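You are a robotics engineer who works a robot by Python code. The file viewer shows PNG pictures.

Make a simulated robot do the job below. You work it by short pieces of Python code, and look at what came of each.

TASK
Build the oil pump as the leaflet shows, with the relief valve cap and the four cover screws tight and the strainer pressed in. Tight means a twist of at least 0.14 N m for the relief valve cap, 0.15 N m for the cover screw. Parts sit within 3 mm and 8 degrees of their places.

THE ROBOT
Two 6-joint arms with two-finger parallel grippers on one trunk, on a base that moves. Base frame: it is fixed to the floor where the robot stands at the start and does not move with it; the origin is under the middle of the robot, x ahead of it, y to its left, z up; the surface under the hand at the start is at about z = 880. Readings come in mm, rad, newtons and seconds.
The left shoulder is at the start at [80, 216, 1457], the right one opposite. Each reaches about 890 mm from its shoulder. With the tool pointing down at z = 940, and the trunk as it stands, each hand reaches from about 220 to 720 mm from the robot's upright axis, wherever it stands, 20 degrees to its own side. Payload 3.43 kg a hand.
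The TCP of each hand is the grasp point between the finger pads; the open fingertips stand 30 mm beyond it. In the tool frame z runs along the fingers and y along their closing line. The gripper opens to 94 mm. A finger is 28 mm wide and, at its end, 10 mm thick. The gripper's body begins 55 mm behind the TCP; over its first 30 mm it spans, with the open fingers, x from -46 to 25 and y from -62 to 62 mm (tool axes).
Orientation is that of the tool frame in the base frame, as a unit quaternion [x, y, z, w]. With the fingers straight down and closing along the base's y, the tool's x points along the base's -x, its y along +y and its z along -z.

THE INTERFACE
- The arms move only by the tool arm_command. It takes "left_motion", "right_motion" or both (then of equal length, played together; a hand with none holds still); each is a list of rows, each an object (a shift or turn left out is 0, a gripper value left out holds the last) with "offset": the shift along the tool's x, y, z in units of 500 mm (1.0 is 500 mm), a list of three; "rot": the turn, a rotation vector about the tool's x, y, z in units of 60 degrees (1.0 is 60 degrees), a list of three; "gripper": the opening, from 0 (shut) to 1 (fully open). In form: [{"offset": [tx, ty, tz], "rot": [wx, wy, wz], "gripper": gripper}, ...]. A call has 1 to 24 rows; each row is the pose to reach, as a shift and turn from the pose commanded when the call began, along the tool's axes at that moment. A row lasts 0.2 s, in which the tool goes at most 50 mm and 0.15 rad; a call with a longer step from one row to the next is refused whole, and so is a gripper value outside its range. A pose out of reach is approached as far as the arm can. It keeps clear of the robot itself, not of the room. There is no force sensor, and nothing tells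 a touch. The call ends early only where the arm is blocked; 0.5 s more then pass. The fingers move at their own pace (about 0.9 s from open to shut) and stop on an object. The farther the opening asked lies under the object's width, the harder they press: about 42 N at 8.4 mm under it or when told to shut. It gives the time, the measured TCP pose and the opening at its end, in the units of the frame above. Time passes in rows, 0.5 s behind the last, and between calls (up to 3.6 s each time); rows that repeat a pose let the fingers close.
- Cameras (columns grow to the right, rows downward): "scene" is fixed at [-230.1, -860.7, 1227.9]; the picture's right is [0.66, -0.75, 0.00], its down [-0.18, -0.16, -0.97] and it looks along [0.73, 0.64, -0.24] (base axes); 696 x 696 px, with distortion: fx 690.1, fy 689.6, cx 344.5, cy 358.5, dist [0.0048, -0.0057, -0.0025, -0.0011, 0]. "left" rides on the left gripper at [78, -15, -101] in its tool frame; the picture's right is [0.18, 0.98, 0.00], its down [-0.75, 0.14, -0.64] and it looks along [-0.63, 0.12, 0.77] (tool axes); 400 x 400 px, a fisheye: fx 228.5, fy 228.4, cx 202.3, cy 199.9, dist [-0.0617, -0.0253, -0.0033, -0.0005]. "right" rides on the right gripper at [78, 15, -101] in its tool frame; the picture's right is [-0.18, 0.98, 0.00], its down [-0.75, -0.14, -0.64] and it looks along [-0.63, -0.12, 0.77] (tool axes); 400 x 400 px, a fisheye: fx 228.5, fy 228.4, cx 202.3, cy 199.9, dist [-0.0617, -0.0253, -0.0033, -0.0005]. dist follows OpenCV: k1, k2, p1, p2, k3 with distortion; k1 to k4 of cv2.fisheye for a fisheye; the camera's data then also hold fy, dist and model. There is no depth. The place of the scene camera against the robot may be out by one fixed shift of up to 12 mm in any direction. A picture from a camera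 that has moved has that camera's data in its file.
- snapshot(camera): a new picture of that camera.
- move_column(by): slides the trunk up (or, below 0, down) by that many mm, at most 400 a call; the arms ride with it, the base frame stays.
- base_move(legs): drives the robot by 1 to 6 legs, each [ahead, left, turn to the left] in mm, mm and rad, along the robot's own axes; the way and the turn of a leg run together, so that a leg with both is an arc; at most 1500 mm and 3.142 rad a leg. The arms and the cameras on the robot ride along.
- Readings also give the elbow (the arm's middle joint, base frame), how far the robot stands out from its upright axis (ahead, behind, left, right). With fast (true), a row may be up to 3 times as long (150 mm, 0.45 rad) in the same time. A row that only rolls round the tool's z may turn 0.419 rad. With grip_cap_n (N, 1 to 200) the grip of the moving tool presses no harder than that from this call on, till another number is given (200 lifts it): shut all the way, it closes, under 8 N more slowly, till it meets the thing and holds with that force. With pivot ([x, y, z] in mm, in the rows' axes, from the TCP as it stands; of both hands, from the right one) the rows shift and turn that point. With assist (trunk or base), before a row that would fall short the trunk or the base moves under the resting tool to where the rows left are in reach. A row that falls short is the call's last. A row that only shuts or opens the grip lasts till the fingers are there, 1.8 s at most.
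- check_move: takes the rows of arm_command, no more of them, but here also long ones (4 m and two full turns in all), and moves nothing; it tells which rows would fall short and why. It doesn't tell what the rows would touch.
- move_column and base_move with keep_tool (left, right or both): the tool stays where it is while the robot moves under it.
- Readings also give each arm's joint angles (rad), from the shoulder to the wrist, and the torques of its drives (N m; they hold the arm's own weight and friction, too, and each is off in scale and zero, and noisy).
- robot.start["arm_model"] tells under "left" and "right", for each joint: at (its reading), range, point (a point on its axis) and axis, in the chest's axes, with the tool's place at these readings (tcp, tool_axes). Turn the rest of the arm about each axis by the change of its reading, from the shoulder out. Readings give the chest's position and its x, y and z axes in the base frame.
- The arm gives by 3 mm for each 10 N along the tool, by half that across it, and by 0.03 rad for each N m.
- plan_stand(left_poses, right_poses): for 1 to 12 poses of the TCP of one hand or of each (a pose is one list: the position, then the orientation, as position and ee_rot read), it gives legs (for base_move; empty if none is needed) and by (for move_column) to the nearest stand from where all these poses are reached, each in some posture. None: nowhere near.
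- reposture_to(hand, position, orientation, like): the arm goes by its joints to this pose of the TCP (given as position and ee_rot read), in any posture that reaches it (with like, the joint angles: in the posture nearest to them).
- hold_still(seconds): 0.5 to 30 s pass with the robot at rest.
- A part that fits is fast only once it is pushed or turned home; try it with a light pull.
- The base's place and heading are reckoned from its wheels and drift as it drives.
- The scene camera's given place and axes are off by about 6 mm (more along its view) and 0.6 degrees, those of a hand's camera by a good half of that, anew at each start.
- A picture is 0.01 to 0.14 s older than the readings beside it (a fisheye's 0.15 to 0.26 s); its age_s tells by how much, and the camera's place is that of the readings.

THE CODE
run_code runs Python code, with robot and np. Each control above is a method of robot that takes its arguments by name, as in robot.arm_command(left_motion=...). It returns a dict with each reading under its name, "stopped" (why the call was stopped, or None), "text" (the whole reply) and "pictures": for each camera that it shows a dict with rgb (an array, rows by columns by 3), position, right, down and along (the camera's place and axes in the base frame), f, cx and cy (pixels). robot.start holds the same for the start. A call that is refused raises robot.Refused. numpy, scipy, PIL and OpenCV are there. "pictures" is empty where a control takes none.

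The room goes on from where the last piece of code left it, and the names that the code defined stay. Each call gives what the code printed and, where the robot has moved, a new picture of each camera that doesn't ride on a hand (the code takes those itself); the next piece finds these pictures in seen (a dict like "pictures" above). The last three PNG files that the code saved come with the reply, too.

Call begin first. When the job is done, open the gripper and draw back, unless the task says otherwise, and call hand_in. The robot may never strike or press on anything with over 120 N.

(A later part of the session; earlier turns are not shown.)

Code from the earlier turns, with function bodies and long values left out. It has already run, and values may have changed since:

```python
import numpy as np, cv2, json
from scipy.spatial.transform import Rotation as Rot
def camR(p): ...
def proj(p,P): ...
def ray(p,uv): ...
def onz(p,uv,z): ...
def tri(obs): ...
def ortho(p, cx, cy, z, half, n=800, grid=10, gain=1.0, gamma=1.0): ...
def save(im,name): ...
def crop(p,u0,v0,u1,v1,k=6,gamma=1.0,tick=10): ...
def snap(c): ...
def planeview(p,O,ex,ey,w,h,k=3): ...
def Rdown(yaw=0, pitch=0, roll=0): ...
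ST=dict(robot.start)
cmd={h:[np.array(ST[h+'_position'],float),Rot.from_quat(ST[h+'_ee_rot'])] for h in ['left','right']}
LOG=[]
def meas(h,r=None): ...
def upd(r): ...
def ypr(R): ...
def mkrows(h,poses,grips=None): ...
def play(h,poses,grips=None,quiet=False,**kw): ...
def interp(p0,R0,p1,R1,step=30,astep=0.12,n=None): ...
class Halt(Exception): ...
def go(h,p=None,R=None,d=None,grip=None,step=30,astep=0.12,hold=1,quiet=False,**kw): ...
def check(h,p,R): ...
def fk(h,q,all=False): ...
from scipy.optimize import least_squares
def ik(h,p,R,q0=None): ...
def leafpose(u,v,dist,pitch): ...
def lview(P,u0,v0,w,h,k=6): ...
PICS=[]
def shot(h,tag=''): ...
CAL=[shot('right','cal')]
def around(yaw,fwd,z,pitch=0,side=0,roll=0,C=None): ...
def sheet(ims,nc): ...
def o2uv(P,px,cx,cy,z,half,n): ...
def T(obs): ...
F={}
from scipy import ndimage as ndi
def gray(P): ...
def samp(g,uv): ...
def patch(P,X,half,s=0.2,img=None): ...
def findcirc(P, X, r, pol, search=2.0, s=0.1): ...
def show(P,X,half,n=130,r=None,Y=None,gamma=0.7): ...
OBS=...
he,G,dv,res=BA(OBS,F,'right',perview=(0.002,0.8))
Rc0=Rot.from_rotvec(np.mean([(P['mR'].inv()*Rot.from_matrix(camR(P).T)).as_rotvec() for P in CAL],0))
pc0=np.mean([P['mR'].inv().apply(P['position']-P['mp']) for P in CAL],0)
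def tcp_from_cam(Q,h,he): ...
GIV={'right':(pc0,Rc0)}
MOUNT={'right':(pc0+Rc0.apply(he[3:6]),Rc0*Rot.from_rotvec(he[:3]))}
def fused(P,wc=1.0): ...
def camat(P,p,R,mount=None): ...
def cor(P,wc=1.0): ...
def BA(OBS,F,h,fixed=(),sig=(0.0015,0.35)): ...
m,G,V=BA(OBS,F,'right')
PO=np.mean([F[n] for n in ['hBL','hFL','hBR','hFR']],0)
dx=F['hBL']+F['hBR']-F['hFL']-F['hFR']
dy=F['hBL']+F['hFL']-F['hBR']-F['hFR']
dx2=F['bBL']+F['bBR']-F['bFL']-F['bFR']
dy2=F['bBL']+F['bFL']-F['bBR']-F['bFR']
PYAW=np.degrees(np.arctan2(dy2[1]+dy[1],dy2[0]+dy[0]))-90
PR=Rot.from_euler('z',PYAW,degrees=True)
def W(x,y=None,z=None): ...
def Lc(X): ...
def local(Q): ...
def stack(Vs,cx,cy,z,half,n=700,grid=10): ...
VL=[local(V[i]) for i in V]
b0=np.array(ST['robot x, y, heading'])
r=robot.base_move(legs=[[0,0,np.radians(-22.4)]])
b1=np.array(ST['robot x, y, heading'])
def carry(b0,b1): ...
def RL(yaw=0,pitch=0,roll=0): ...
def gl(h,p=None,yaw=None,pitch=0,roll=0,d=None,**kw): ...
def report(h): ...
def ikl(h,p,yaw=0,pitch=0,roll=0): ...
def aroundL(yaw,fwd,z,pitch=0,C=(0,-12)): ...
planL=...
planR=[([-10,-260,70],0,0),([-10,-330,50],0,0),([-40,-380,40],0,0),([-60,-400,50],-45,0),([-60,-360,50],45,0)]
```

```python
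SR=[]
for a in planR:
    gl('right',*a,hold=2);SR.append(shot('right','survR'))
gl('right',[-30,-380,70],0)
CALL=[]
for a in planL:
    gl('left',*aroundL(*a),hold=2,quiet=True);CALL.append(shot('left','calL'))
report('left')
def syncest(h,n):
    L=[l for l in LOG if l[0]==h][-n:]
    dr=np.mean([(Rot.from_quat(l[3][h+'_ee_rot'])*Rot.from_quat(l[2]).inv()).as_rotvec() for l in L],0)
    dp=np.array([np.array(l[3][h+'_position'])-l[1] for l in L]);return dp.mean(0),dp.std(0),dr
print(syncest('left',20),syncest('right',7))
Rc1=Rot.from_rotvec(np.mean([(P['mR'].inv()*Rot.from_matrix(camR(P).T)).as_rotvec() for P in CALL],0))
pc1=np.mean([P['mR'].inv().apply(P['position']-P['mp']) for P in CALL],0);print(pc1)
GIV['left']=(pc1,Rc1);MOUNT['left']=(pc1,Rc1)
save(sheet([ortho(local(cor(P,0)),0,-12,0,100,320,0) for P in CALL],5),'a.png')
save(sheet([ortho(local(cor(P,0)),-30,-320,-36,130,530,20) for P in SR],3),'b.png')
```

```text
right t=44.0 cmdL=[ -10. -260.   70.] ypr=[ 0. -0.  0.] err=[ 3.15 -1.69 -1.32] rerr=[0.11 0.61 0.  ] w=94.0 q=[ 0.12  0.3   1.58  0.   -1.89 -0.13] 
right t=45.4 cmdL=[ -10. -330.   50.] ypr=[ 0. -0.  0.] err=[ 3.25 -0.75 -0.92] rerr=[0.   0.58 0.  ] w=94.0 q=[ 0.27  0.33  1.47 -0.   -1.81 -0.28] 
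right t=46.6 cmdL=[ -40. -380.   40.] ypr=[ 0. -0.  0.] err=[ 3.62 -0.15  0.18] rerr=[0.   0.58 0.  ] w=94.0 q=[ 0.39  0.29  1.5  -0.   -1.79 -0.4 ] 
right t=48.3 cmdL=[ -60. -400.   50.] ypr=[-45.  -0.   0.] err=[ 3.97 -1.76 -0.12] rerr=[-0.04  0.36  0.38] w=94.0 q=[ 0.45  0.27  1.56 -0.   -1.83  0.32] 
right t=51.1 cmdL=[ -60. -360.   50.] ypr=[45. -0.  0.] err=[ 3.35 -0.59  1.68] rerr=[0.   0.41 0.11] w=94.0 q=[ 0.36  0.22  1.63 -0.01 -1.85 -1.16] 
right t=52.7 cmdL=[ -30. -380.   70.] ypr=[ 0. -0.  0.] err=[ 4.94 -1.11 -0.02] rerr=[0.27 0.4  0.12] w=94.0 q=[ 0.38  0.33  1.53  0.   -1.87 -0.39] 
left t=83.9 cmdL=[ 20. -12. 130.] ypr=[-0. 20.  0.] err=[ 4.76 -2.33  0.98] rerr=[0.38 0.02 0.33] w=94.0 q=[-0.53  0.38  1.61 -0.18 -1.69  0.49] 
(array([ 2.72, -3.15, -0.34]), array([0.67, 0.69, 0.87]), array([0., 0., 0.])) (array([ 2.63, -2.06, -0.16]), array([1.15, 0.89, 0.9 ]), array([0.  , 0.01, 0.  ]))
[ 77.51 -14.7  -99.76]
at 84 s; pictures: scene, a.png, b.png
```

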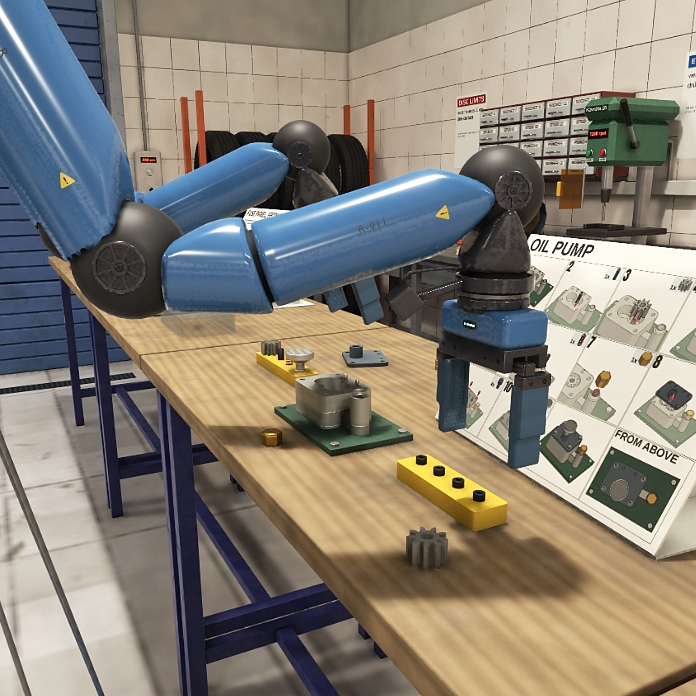

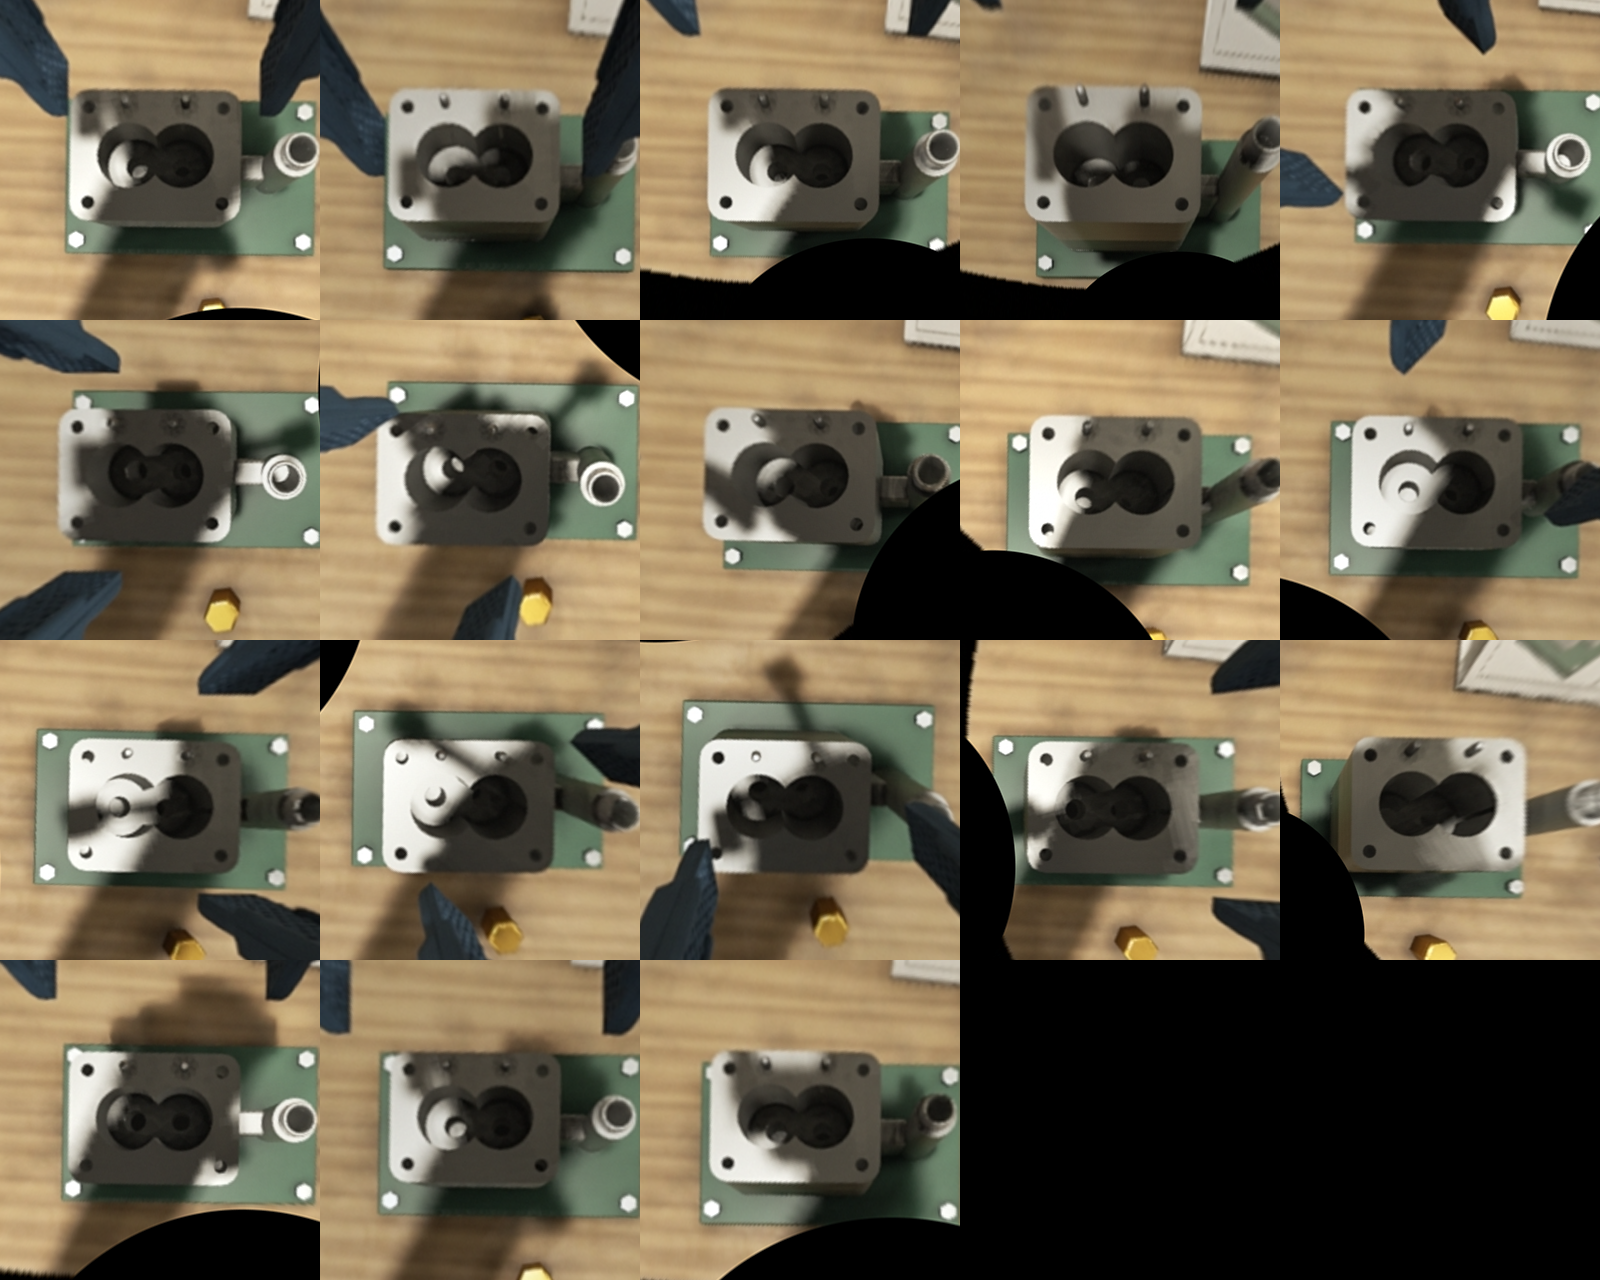

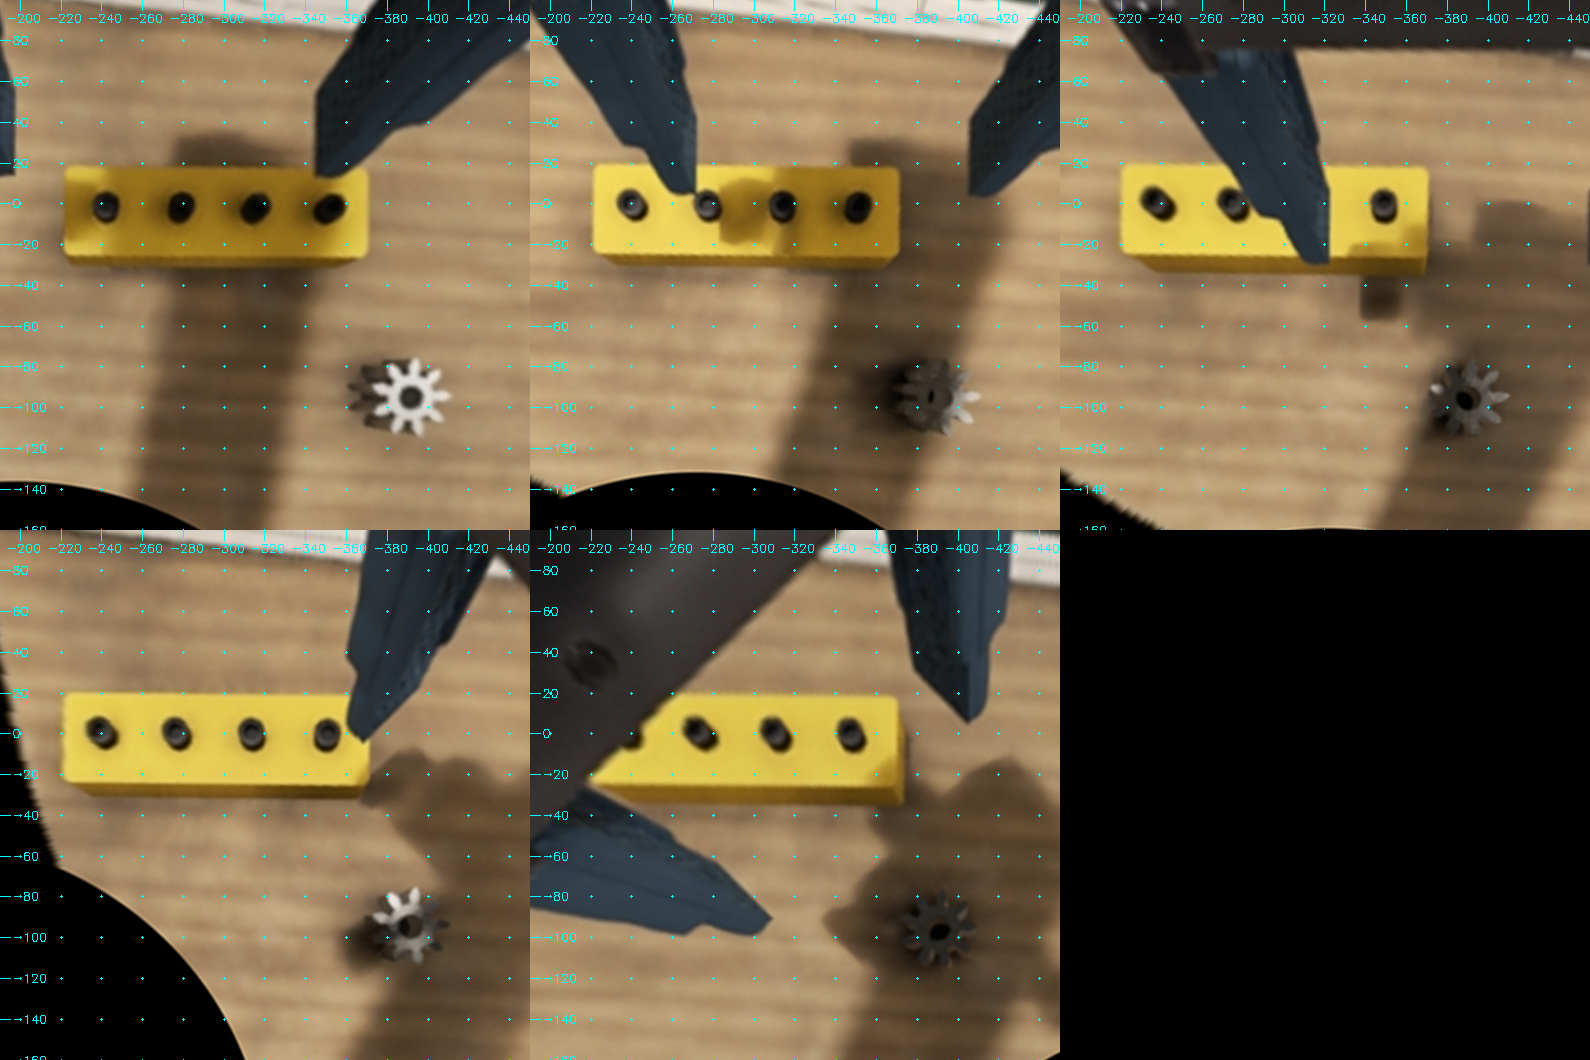

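```python
def resync(h,n,pics=()):
    L=[l for l in LOG if l[0]==h][-n:]
    dR=Rot.from_rotvec(np.mean([(Rot.from_quat(l[3][h+'_ee_rot'])*Rot.from_quat(l[2]).inv()).as_rotvec() for l in L],0))
    D=np.array([np.array(l[3][h+'_position'])-dR.apply(l[1]) for l in L]);t=D.mean(0)
    old=cmd[h][0].copy();cmd[h]=[dR.apply(cmd[h][0])+t,dR*cmd[h][1]]
    for P in pics: P['cp']=dR.apply(P['cp'])+t;P['cR']=dR*P['cR']
    for i,l in enumerate(LOG):
        if any(l is k for k in L): LOG[i]=(l[0],dR.apply(l[1])+t,(dR*Rot.from_quat(l[2])).as_quat(),l[3])
    print('resync',h,len(L),np.degrees(dR.as_rotvec()),cmd[h][0]-old,'sd',D.std(0))
resync('left',19,CALL);resync('right',6,SR)
def e_circle(c,r,n=None,a0=0,a1=360):
    n=n or max(8,int(r*np.radians(a1-a0)/2));a=np.radians(a0+(a1-a0)*(np.arange(n)+.5)/n)
    N=np.stack([np.cos(a),np.sin(a),0*a],1);return np.array(c)+r*N,np.stack([-np.sin(a),np.cos(a),0*a],1)
def e_line(a,b,step=3):
    a=np.array(a,float);b=np.array(b,float);L=np.linalg.norm(b-a);n=max(1,int(L/step));t=(np.arange(n)+.5)/n
    return a+t[:,None]*(b-a),np.tile((b-a)/L,(n,1))
def e_cat(L): return np.vstack([l[0] for l in L]),np.vstack([l[1] for l in L])
def e_rrect(hx,hy,r,z):
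    L=[e_line([hx,-hy+r,z],[hx,hy-r,z]),e_line([hx-r,hy,z],[-hx+r,hy,z]),e_line([-hx,hy-r,z],[-hx,-hy+r,z]),e_line([-hx+r,-hy,z],[hx-r,-hy,z])]
    for k,(sx,sy) in enumerate([(1,1),(-1,1),(-1,-1),(1,-1)]): L.append(e_circle([sx*(hx-r),sy*(hy-r),z],r,None,90*k,90*k+90))
    return e_cat(L)
EM=dict(outline=e_rrect(40,52,11.5,0),
 pockets=e_cat([e_circle([0,15.75,0],19.4,None,-48,228),e_circle([0,-15.75,0],19.4,None,132,408)]),
 holes=e_cat([e_circle([sx*29,sy*41,0],3.6,10) for sx in(1,-1) for sy in (1,-1)]),
 tower=e_circle([0,-84,12],7.3,20),
 bolts=e_cat([e_circle([sx*51,y,-44.2],6.1,12) for sx in(1,-1) for y in (67,-111)]))
def glin(P):
    P=P.get('raw',P)
    if 'gl' not in P: P['gl']=ndi.spline_filter(P['rgb'].astype(np.float64).mean(2),3)
    return P['gl']
def edges(Q,X,Tn,rng=2.5,thr=3.0,pol=None):
    uv=proj(Q,X);t=proj(Q,X+0.1*Tn)-uv;t/=np.linalg.norm(t,axis=1)[:,None]+1e-12;n=np.stack([t[:,1],-t[:,0]],1)
    s=np.arange(-rng-.5,rng+.51,0.125);g=glin(Q)
    pr=sum(samp(g,uv[:,None,:]+s[None,:,None]*n[:,None,:]+k*t[:,None,:]) for k in(-.7,0,.7))/3
    d=(pr[:,8:]-pr[:,:-8]);s=s[4:-4]
    d=np.abs(d) if pol is None else np.maximum(d*np.reshape(pol,(-1,1)),0)
    k=np.argmax(d*np.exp(-0.5*(s/(rng*1.0))**2),1);ar=np.arange(len(k))
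    for _ in range(4):
        kk=np.clip(k,1,len(s)-2);k=kk+(d[ar,kk+1]>d[ar,kk])*1-(d[ar,kk-1]>d[ar,kk])*1
    mag=d[ar,k];ok=(mag>thr)&(k>0)&(k<len(s)-1)&(np.hypot(uv[:,0]-200,uv[:,1]-200)<212)&(uv.min(1)>3)&(uv.max(1)<396)
    return uv+s[k][:,None]*n,n,ok,mag
def gmask(Q,Xl,w=None,extra=None):
    # True where the point (same frame as Q) is not hidden by this hand's own fingers/body (ray-box test in the tool frame)
    pc,Rc=MOUNT[Q['h']];w=Q['w'] if w is None else w
    D=Rc.apply((Xl-Q['position'])@camR(Q).T);vis=np.ones(len(Xl),bool)
    B=[([-15.5,w/2-1.5,-60],[15.5,w/2+14,31.5]),([-15.5,-w/2-14,-60],[15.5,-w/2+1.5,31.5]),([-15.5,w/2-1.5,-60],[15.5,w/2+19,3]),([-15.5,-w/2-19,-60],[15.5,-w/2+1.5,3]),([-46,-66,-150],[26,66,-52])]+(extra or [])
    for lo,hi in B:
        t1=(np.array(lo)-pc)/D;t2=(np.array(hi)-pc)/D
        tn=np.minimum(t1,t2).max(1);tf=np.maximum(t1,t2).min(1);vis&=~((tn<tf)&(tn<1)&(tf>0))
    return vis
def hidden_by(Q,X,boxes):
    o=Q['position'];D=X-o;hid=np.zeros(len(X),bool)
    for lo,hi in boxes:
        t1=(np.array(lo)-o)/D;t2=(np.array(hi)-o)/D
        tn=np.minimum(t1,t2).max(1);tf=np.maximum(t1,t2).min(1);hid|=((tn<tf)&(tn<0.995)&(tf>0))
    return hid
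BOXES=[([-42,-54,-48],[42,54,-1]),([-14,-98,-48],[14,-70,4])]
USE=['outline','pockets','holes','tower','bolts']
def setpose(Q,pos,Rm):
    U=dict(Q);U['position']=pos;U['right'],U['down'],U['along']=Rm.T;return U
def track(Q,use=None,rngs=(4,2.5,1.5,1.2),sig=(0.004,1.5),extra=None,boxes=None,ret=False):
    # Q: camera in pump frame; refines it on the body's edges
    X,Tn=e_cat([EM[k] for k in (use or USE)]);R0=camR(Q).T;p0=np.array(Q['position']);x=np.zeros(6)
    v=gmask(Q,X,extra=extra)&~hidden_by(Q,X,BOXES+(boxes or []));X=X[v];Tn=Tn[v]
    mk=lambda x:setpose(Q,p0+x[3:],Rot.from_rotvec(x[:3]).as_matrix()@R0)
    for rng in rngs:
        uv,n,ok,mag=edges(mk(x),X,Tn,rng);wt=np.minimum(mag/15,1)[ok]
        f=lambda x:np.r_[((proj(mk(x),X[ok])-uv[ok])*n[ok]).sum(1)*wt/0.25,x[:3]/sig[0],x[3:]/sig[1]]
        s=least_squares(f,x,loss='cauchy' if rng<2 else 'soft_l1',f_scale=1.5,x_scale=[.002]*3+[.5]*3);x=s.x
    U=mk(x);r=s.fun[:-6]*0.25;U['fit']=(int(ok.sum()),round(float(1.48*np.median(np.abs(r))),2));U['obs']=(X[ok],uv[ok],n[ok],wt)
    pc,Rc=MOUNT[Q['h']];U['tR']=Rot.from_matrix(camR(U).T)*Rc.inv();U['tp']=U['position']-U['tR'].apply(pc)
    return U
def overlay(Q,X,k=4,box=None,gamma=0.8,col=(255,0,0),more=(),rot=True,pad=12):
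    uv=proj(Q,X)
    if box is None:
        g=uv[(np.abs(uv-200)<220).all(1)];box=(int(max(0,g[:,0].min()-pad)),int(max(0,g[:,1].min()-pad)),int(min(400,g[:,0].max()+pad)),int(min(400,g[:,1].max()+pad)))
    im=crop(Q,*box,k,gamma,0)
    for XX,c in [(X,col)]+list(more):
        for u,v in proj(Q,XX):
            if abs(u)<1e4 and abs(v)<1e4: cv2.circle(im,(int(round(((u-box[0]+.5)*k-.5)*16)),int(round(((v-box[1]+.5)*k-.5)*16))),16,c,-1,cv2.LINE_AA,4)
    return np.ascontiguousarray(im[::-1,::-1]) if rot else im
TR=[track(Q) for Q in VL];print([t['fit'] for t in TR])
TLf=[track(local(cor(P)),rngs=(8,6,4,2.5,1.5,1.2),sig=(0.01,4)) for P in CALL];print([t['fit'] for t in TLf])
save(sheet([cv2.resize(overlay(t,t['obs'][0],2,(50,0,350,200)),(510,340)) for t in TLf],3),'a.png')
```

```text
resync left 18 [0.12 0.02 0.18] [ 2.74 -3.24 -0.34] sd [0.66 0.67 0.87]
resync right 6 [0.24 0.43 0.1 ] [ 3.21 -2.42 -0.15] sd [0.52 0.58 0.84]
[(302, 0.25), (267, 0.25), (250, 0.26), (311, 0.26), (288, 0.26), (291, 0.25), (300, 0.27), (271, 0.26), (300, 0.26), (266, 0.26), (270, 0.26), (297, 0.2), (307, 0.27), (313, 0.28), (293, 0.25), (299, 0.26)]
[(152, 0.41), (258, 0.23), (303, 0.27), (279, 0.23), (274, 0.29), (280, 0.26), (278, 0.27), (269, 0.27), (126, 0.22), (133, 0.52), (318, 0.27), (299, 0.26), (258, 0.24), (224, 0.26), (137, 0.26), (183, 0.32), (306, 0.2), (307, 0.13)]
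at 84 s; pictures: none, as the robot has not moved
```

View /workdir/runs/start0/a.png

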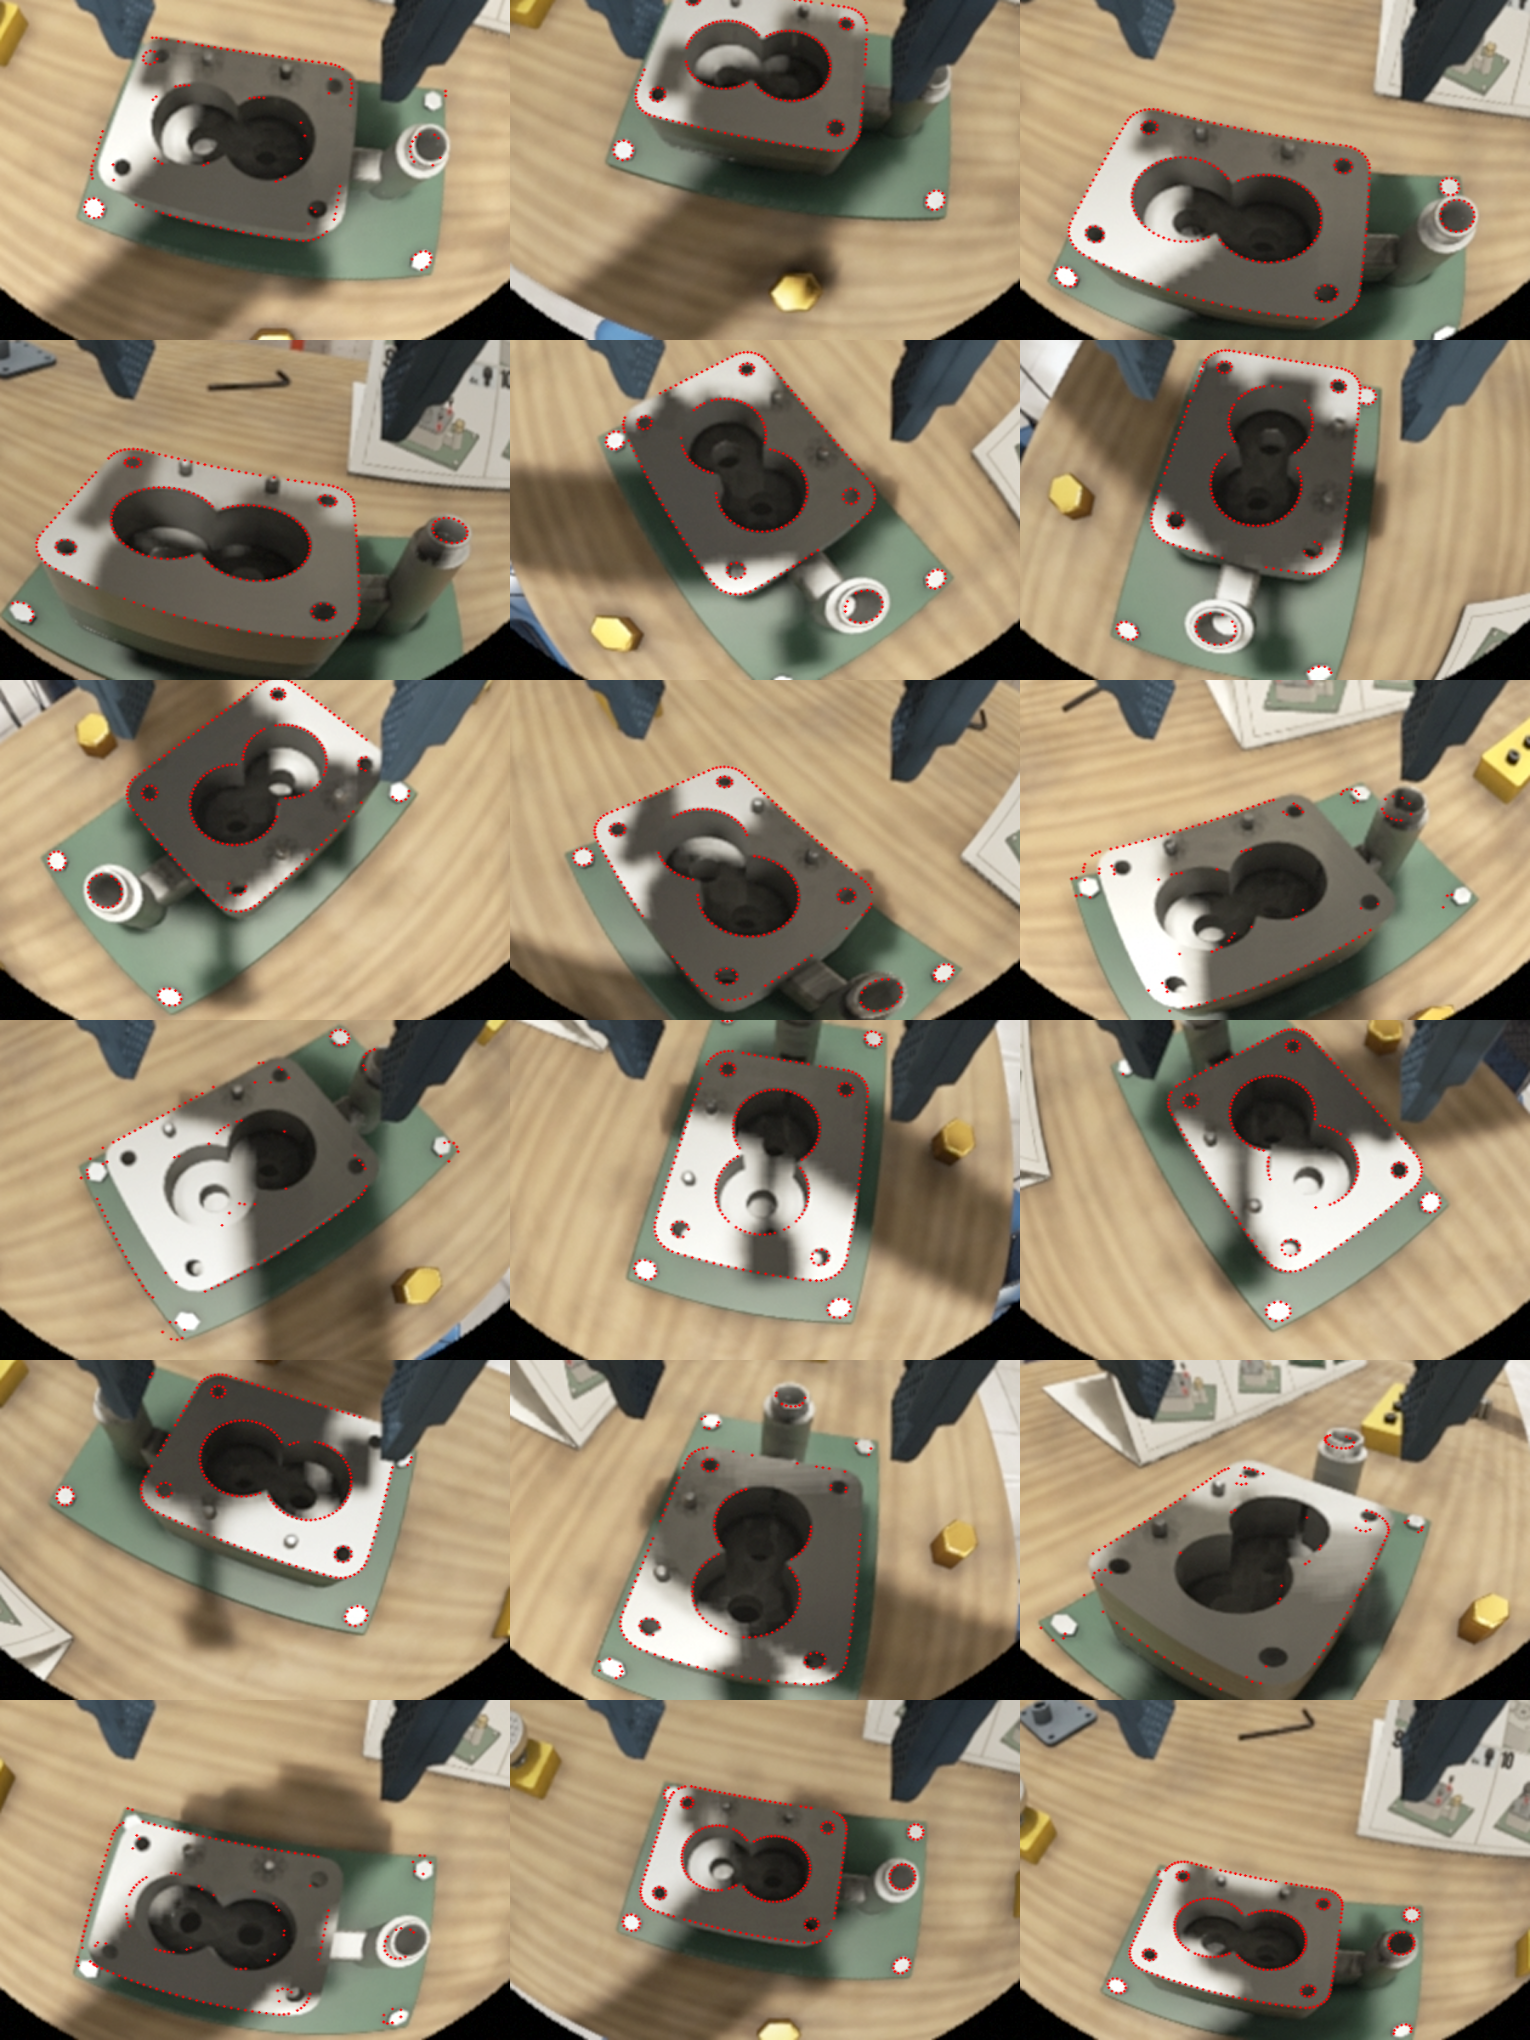

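```python
def handeye(Ts,h,fitmount=True,tilt=False):
    pc,Rc=MOUNT[h];FU=[fused(t) for t in Ts]
    def un(x): return (pc+x[3:6],Rc*Rot.from_rotvec(x[:3])),PO+x[9:12],Rot.from_rotvec(x[6:9])*PR
    def f(x):
        m,po,pr=un(x);out=[]
        for t,(p,R) in zip(Ts,FU):
            Rw=R*m[1]*Rot.from_matrix(camR(t));ow=p+R.apply(m[0])-Rw.apply(t['position'])
            out.append(np.r_[pr.inv().apply(ow-po)/0.5,(pr.inv()*Rw).as_rotvec()/0.0025])
        s=1 if fitmount else 1e-4
        return np.r_[np.ravel(out),x[:3]/0.01/s,x[3:6]/6/s,x[6:8]/(0.01 if tilt else 1e-6)]
    s=least_squares(f,np.zeros(12),loss='soft_l1',f_scale=2,x_scale='jac');m,po,pr=un(s.x)
    sd=np.sqrt(np.diag(np.linalg.inv(s.jac.T@s.jac)));r=s.fun[:6*len(Ts)].reshape(-1,6)
    print(h,'mount',m[0],np.degrees((GIV[h][1].inv()*m[1]).as_rotvec()),'sd',sd[3:6],'pump',po,pr.as_euler('ZYX',degrees=True),'res sd',r[:,:3].std(0)*.5,np.degrees(r[:,3:].std(0)*.0025))
    return m,po,pr,r
PO_old,PR_old=PO.copy(),PR
m,po,pr,r=handeye([t for t in TLf if t['fit'][0]>210],'left');MOUNT['left']=m;PO,PR=po,pr
TLf=[track(local(cor(P))) for P in CALL];print([t['fit'] for t in TLf])
def groupres(Ts):
    for k in EM:
        X,Tn=EM[k];acc=[]
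        for t in Ts:
            v=gmask(t,X)&~hidden_by(t,X,BOXES);uv,n,ok,mag=edges(t,X,Tn,1.5)
            No=np.cross(Tn,[0,0,1]);sc=((proj(t,X+0.1*No)-proj(t,X))*n).sum(1)/0.1
            d=((uv-proj(t,X))*n).sum(1)/sc;acc.append(np.where(v&ok,d,np.nan))
        a=np.array(acc);md=np.nanmedian(a,0);print(k,round(np.nanmedian(a),2),np.round(md[::max(1,len(md)//24)],1))
import warnings;warnings.filterwarnings('ignore')
groupres(TLf+TR)
```

```text
left mount [ 78.15 -11.42 -98.11] [ 0.02  0.23 -0.18] sd [0.23 0.31 0.95] pump [ 486.2  -220.64  939.25] [-22.87  -0.     0.  ] res sd [0.56 0.26 0.52] [0.22 0.3  0.25]
[(306, 0.28), (263, 0.23), (303, 0.28), (279, 0.25), (277, 0.28), (280, 0.27), (285, 0.26), (269, 0.27), (303, 0.24), (283, 0.26), (319, 0.28), (298, 0.27), (258, 0.24), (304, 0.25), (298, 0.26), (298, 0.26), (306, 0.2), (309, 0.13)]
outline 0.0 [ 0.   0.   0.  -0.1  0.   0.   0.   0.1  0.   0.   0.1  0.  -0.1 -0.1 -0.1  0.   0.   0.   0.   0.  -0.1  0.1 -0.1 -0.2 -0.1  0. ]
pockets 0.12 [0.  0.  0.1 0.1 0.2 0.1 0.2 0.2 0.3 0.2 0.2 0.2 0.2 0.2 0.  0.  0.1 0.  0.1 0.1 0.2 0.2 0.2 0.2 0.2 0.2 0.2 0.  0.  0.1 0. ]
holes 0.1 [-0.1 -0.1 -0.1 -0.   0.1  0.1  0.1  0.1  0.  -0.   0.1  0.2  0.1  0.1  0.1  0.1  0.1  0.   0.   0.   0.1  0.  -0.2 -0.1 -0.1  0.   0.1  0.2  0.2  0.2  0.4
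  0.4  0.3  0.2  0.1  0.   0.   0.1  0.1  0.2]
tower 0.3 [0.4 0.4 0.4 0.4 0.4 0.5 0.5 0.4 0.3 0.3 0.3 0.3 0.3 0.3 0.2 0.1 0.1 0.1 0.3 0.4]
bolts -0.18 [-0.6 -0.6 -0.3  0.   0.1 -0.3 -0.3 -0.1  0.  -0.2 -0.2 -0.2 -0.2 -0.5 -0.5 -0.3  0.1  0.   0.   0.  -0.3 -0.5 -0.4 -0.2]
at 84 s; pictures: none, as the robot has not moved
```

```python
EM.update(pockets=e_cat([e_circle([0,15.75,0],19.55,None,-48,228),e_circle([0,-15.75,0],19.55,None,132,408)]),
 holes=e_cat([e_circle([sx*29,sy*41,0],3.7,10) for sx in(1,-1) for sy in (1,-1)]),tower=e_circle([0,-84,12],7.6,20),
 bolts=e_cat([e_circle([sx*51,y,-44.2],5.9,12) for sx in(1,-1) for y in (67,-111)]))
TLf=[track(t,sig=(0.02,5),rngs=(1.5,1.2)) for t in TLf];TR=[track(t,sig=(0.02,5),rngs=(1.5,1.2)) for t in TR]
print([t['fit'] for t in TLf],[t['fit'] for t in TR])
m,po,pr,r=handeye(TLf,'left',tilt=True);MOUNT['left']=m;PO,PR=po,pr
PO_L,PR_L=PO.copy(),PR
PO,PR=PO_old,PR_old
m,po,pr,r=handeye(TR,'right',tilt=True);MOUNT['right']=m
PO,PR=PO_L,Rot.from_euler('z',PR_L.as_euler('ZYX')[0])
def intool(P):
    return camat(P,np.zeros(3),Rot.identity())
ims=[]
for h,Ps in [('left',CALL),('right',CAL)]:
    P=dict(Ps[0]);P['rgb']=np.mean([p['rgb'] for p in Ps],0).astype(np.uint8);Q=intool(P)
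    for s in (1,-1):
        X,_=e_cat([e_line([14,s*47,-40],[14,s*47,30],2),e_line([14,s*47,30],[-14,s*47,30],2),e_line([-14,s*47,30],[-14,s*47,-40],2),e_line([14,s*47,30],[14,s*57,30],2),e_line([14,s*57,30],[14,s*57,0],2)])
        c=proj(Q,[0,s*50,15]).astype(int)
        ims.append(overlay(Q,X,8,(c[0]-45,c[1]-40,c[0]+45,c[1]+40),0.6))
save(sheet(ims,2),'a.png')
```

```text
[(309, 0.25), (266, 0.24), (305, 0.12), (280, 0.13), (277, 0.26), (284, 0.21), (286, 0.24), (273, 0.19), (306, 0.12), (284, 0.23), (324, 0.26), (300, 0.25), (260, 0.26), (305, 0.14), (299, 0.25), (293, 0.14), (309, 0.16), (314, 0.12)] [(303, 0.24), (271, 0.25), (248, 0.24), (312, 0.24), (290, 0.13), (293, 0.14), (300, 0.23), (271, 0.23), (302, 0.25), (263, 0.25), (273, 0.24), (299, 0.18), (310, 0.26), (314, 0.25), (296, 0.25), (302, 0.24)]
left mount [ 78.28 -11.45 -97.85] [ 0.03  0.21 -0.02] sd [0.2  0.25 0.71] pump [ 486.21 -220.64  938.75] [-23.     0.03   0.09] res sd [0.55 0.31 0.49] [0.07 0.17 0.21]
right mount [  77.73   17.6  -106.17] [ 0.04 -0.21  0.38] sd [0.21 0.28 0.74] pump [ 488.95 -215.63  936.69] [-22.31   0.06   0.15] res sd [0.43 0.35 0.4 ] [0.08 0.13 0.23]
at 84 s; pictures: a.png
```

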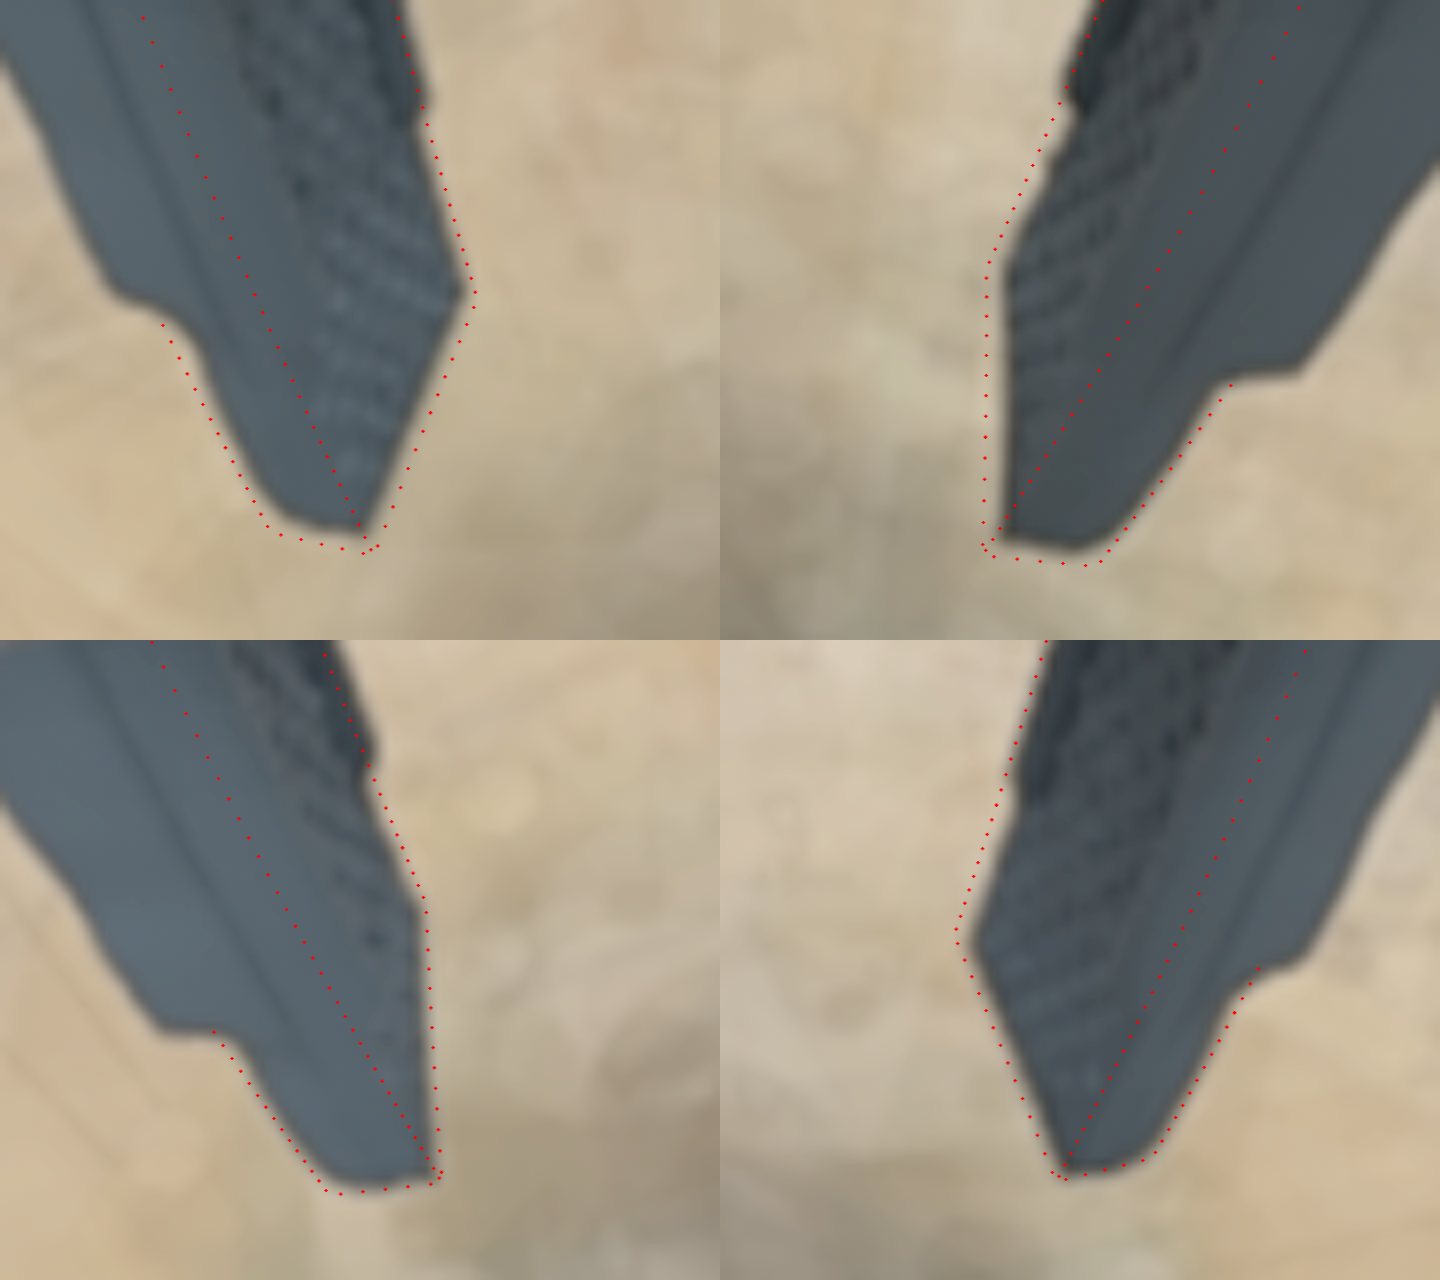

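```python
MOUNT['left']=(MOUNT['left'][0]+[0,0,1.2],MOUNT['left'][1])
m,po,pr,r=handeye(TLf,'left',fitmount=False);PO,PR=po,pr
plan=[([60,280,90],0,10),([70,280,50],0,0),([50,280,50],0,35),([45,330,50],-50,15),([45,230,50],50,15),([60,280,45],0,55)]
for a in plan: print(a,ikl('left',*a))
SL=[]
for a in plan:
    gl('left',*a,hold=2);SL.append(shot('left','survL'))
save(sheet([cv2.resize(P['rgb'][:230][::-1,::-1],None,fx=2,fy=2,interpolation=cv2.INTER_CUBIC) for P in SL],2),'a.png')
save(sheet([ortho(local(cor(P)),45,275,-30,100,500,20) for P in SL],3),'b.png')
```

```text
left mount [ 78.28 -11.45 -96.65] [ 0.03  0.21 -0.02] sd [0. 0. 0.] pump [ 486.3  -220.72  937.58] [-23.   0.   0.] res sd [0.54 0.43 0.48] [0.07 0.17 0.21]
([60, 280, 90], 0, 10) (array([ 0.11,  0.38,  1.51,  0.02, -1.72, -0.1 ]), np.float64(0.0), np.float64(0.29))
([70, 280, 50], 0, 0) (array([ 0.1,  0.5,  1.2,  0. , -1.7, -0.1]), np.float64(0.0), np.float64(0.3))
([50, 280, 50], 0, 35) (array([ 0.13,  0.1 ,  1.67,  0.08, -1.16, -0.14]), np.float64(0.0), np.float64(0.85))
([45, 330, 50], -50, 15) (array([ 0.3 ,  0.38,  1.38,  0.24, -1.65, -1.14]), np.float64(0.0), np.float64(0.36))
([45, 230, 50], 50, 15) (array([-0.09,  0.32,  1.47, -0.21, -1.63,  0.93]), np.float64(0.0), np.float64(0.38))
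([60, 280, 45], 0, 55) (array([ 0.15, -0.01,  1.63,  0.2 , -0.67, -0.24]), np.float64(0.0), np.float64(0.94))
left t=86.5 cmdL=[ 60. 280.  90.] ypr=[-0. 10.  0.] err=[ 0.84 -0.81 -2.08] rerr=[-0.29 -0.01 -0.18] w=94.0 q=[ 0.11  0.38  1.51  0.03 -1.72 -0.11] 
left t=87.6 cmdL=[ 70. 280.  50.] ypr=[ 0. -0.  0.] err=[ 0.18 -0.54 -1.38] rerr=[ 0.09  0.14 -0.07] w=94.0 q=[ 0.1   0.51  1.19  0.   -1.7  -0.1 ] 
left t=89.5 cmdL=[ 50. 280.  50.] ypr=[-0. 35.  0.] err=[-0.86 -0.89 -0.08] rerr=[-0.05 -0.18 -0.13] w=94.0 q=[ 0.13  0.09  1.68  0.09 -1.16 -0.15] 
left t=91.5 cmdL=[ 45. 330.  50.] ypr=[-50.  15.  -0.] err=[-0.63 -0.23 -1.38] rerr=[-0.06 -0.11 -0.02] w=94.0 q=[ 0.29  0.37  1.39  0.24 -1.65 -1.14] 
left t=94.6 cmdL=[ 45. 230.  50.] ypr=[50. 15.  0.] err=[-0.67 -0.19  0.42] rerr=[ 0.13 -0.06 -0.04] w=94.0 q=[-0.09  0.32  1.47 -0.22 -1.63  0.93] 
left t=96.7 cmdL=[ 60. 280.  45.] ypr=[ 0. 55. -0.] err=[-1.43 -0.58 -0.58] rerr=[ 0.12 -0.04  0.29] w=94.0 q=[ 0.14 -0.02  1.63  0.19 -0.66 -0.23]
at 97 s; pictures: scene, a.png, b.png
```

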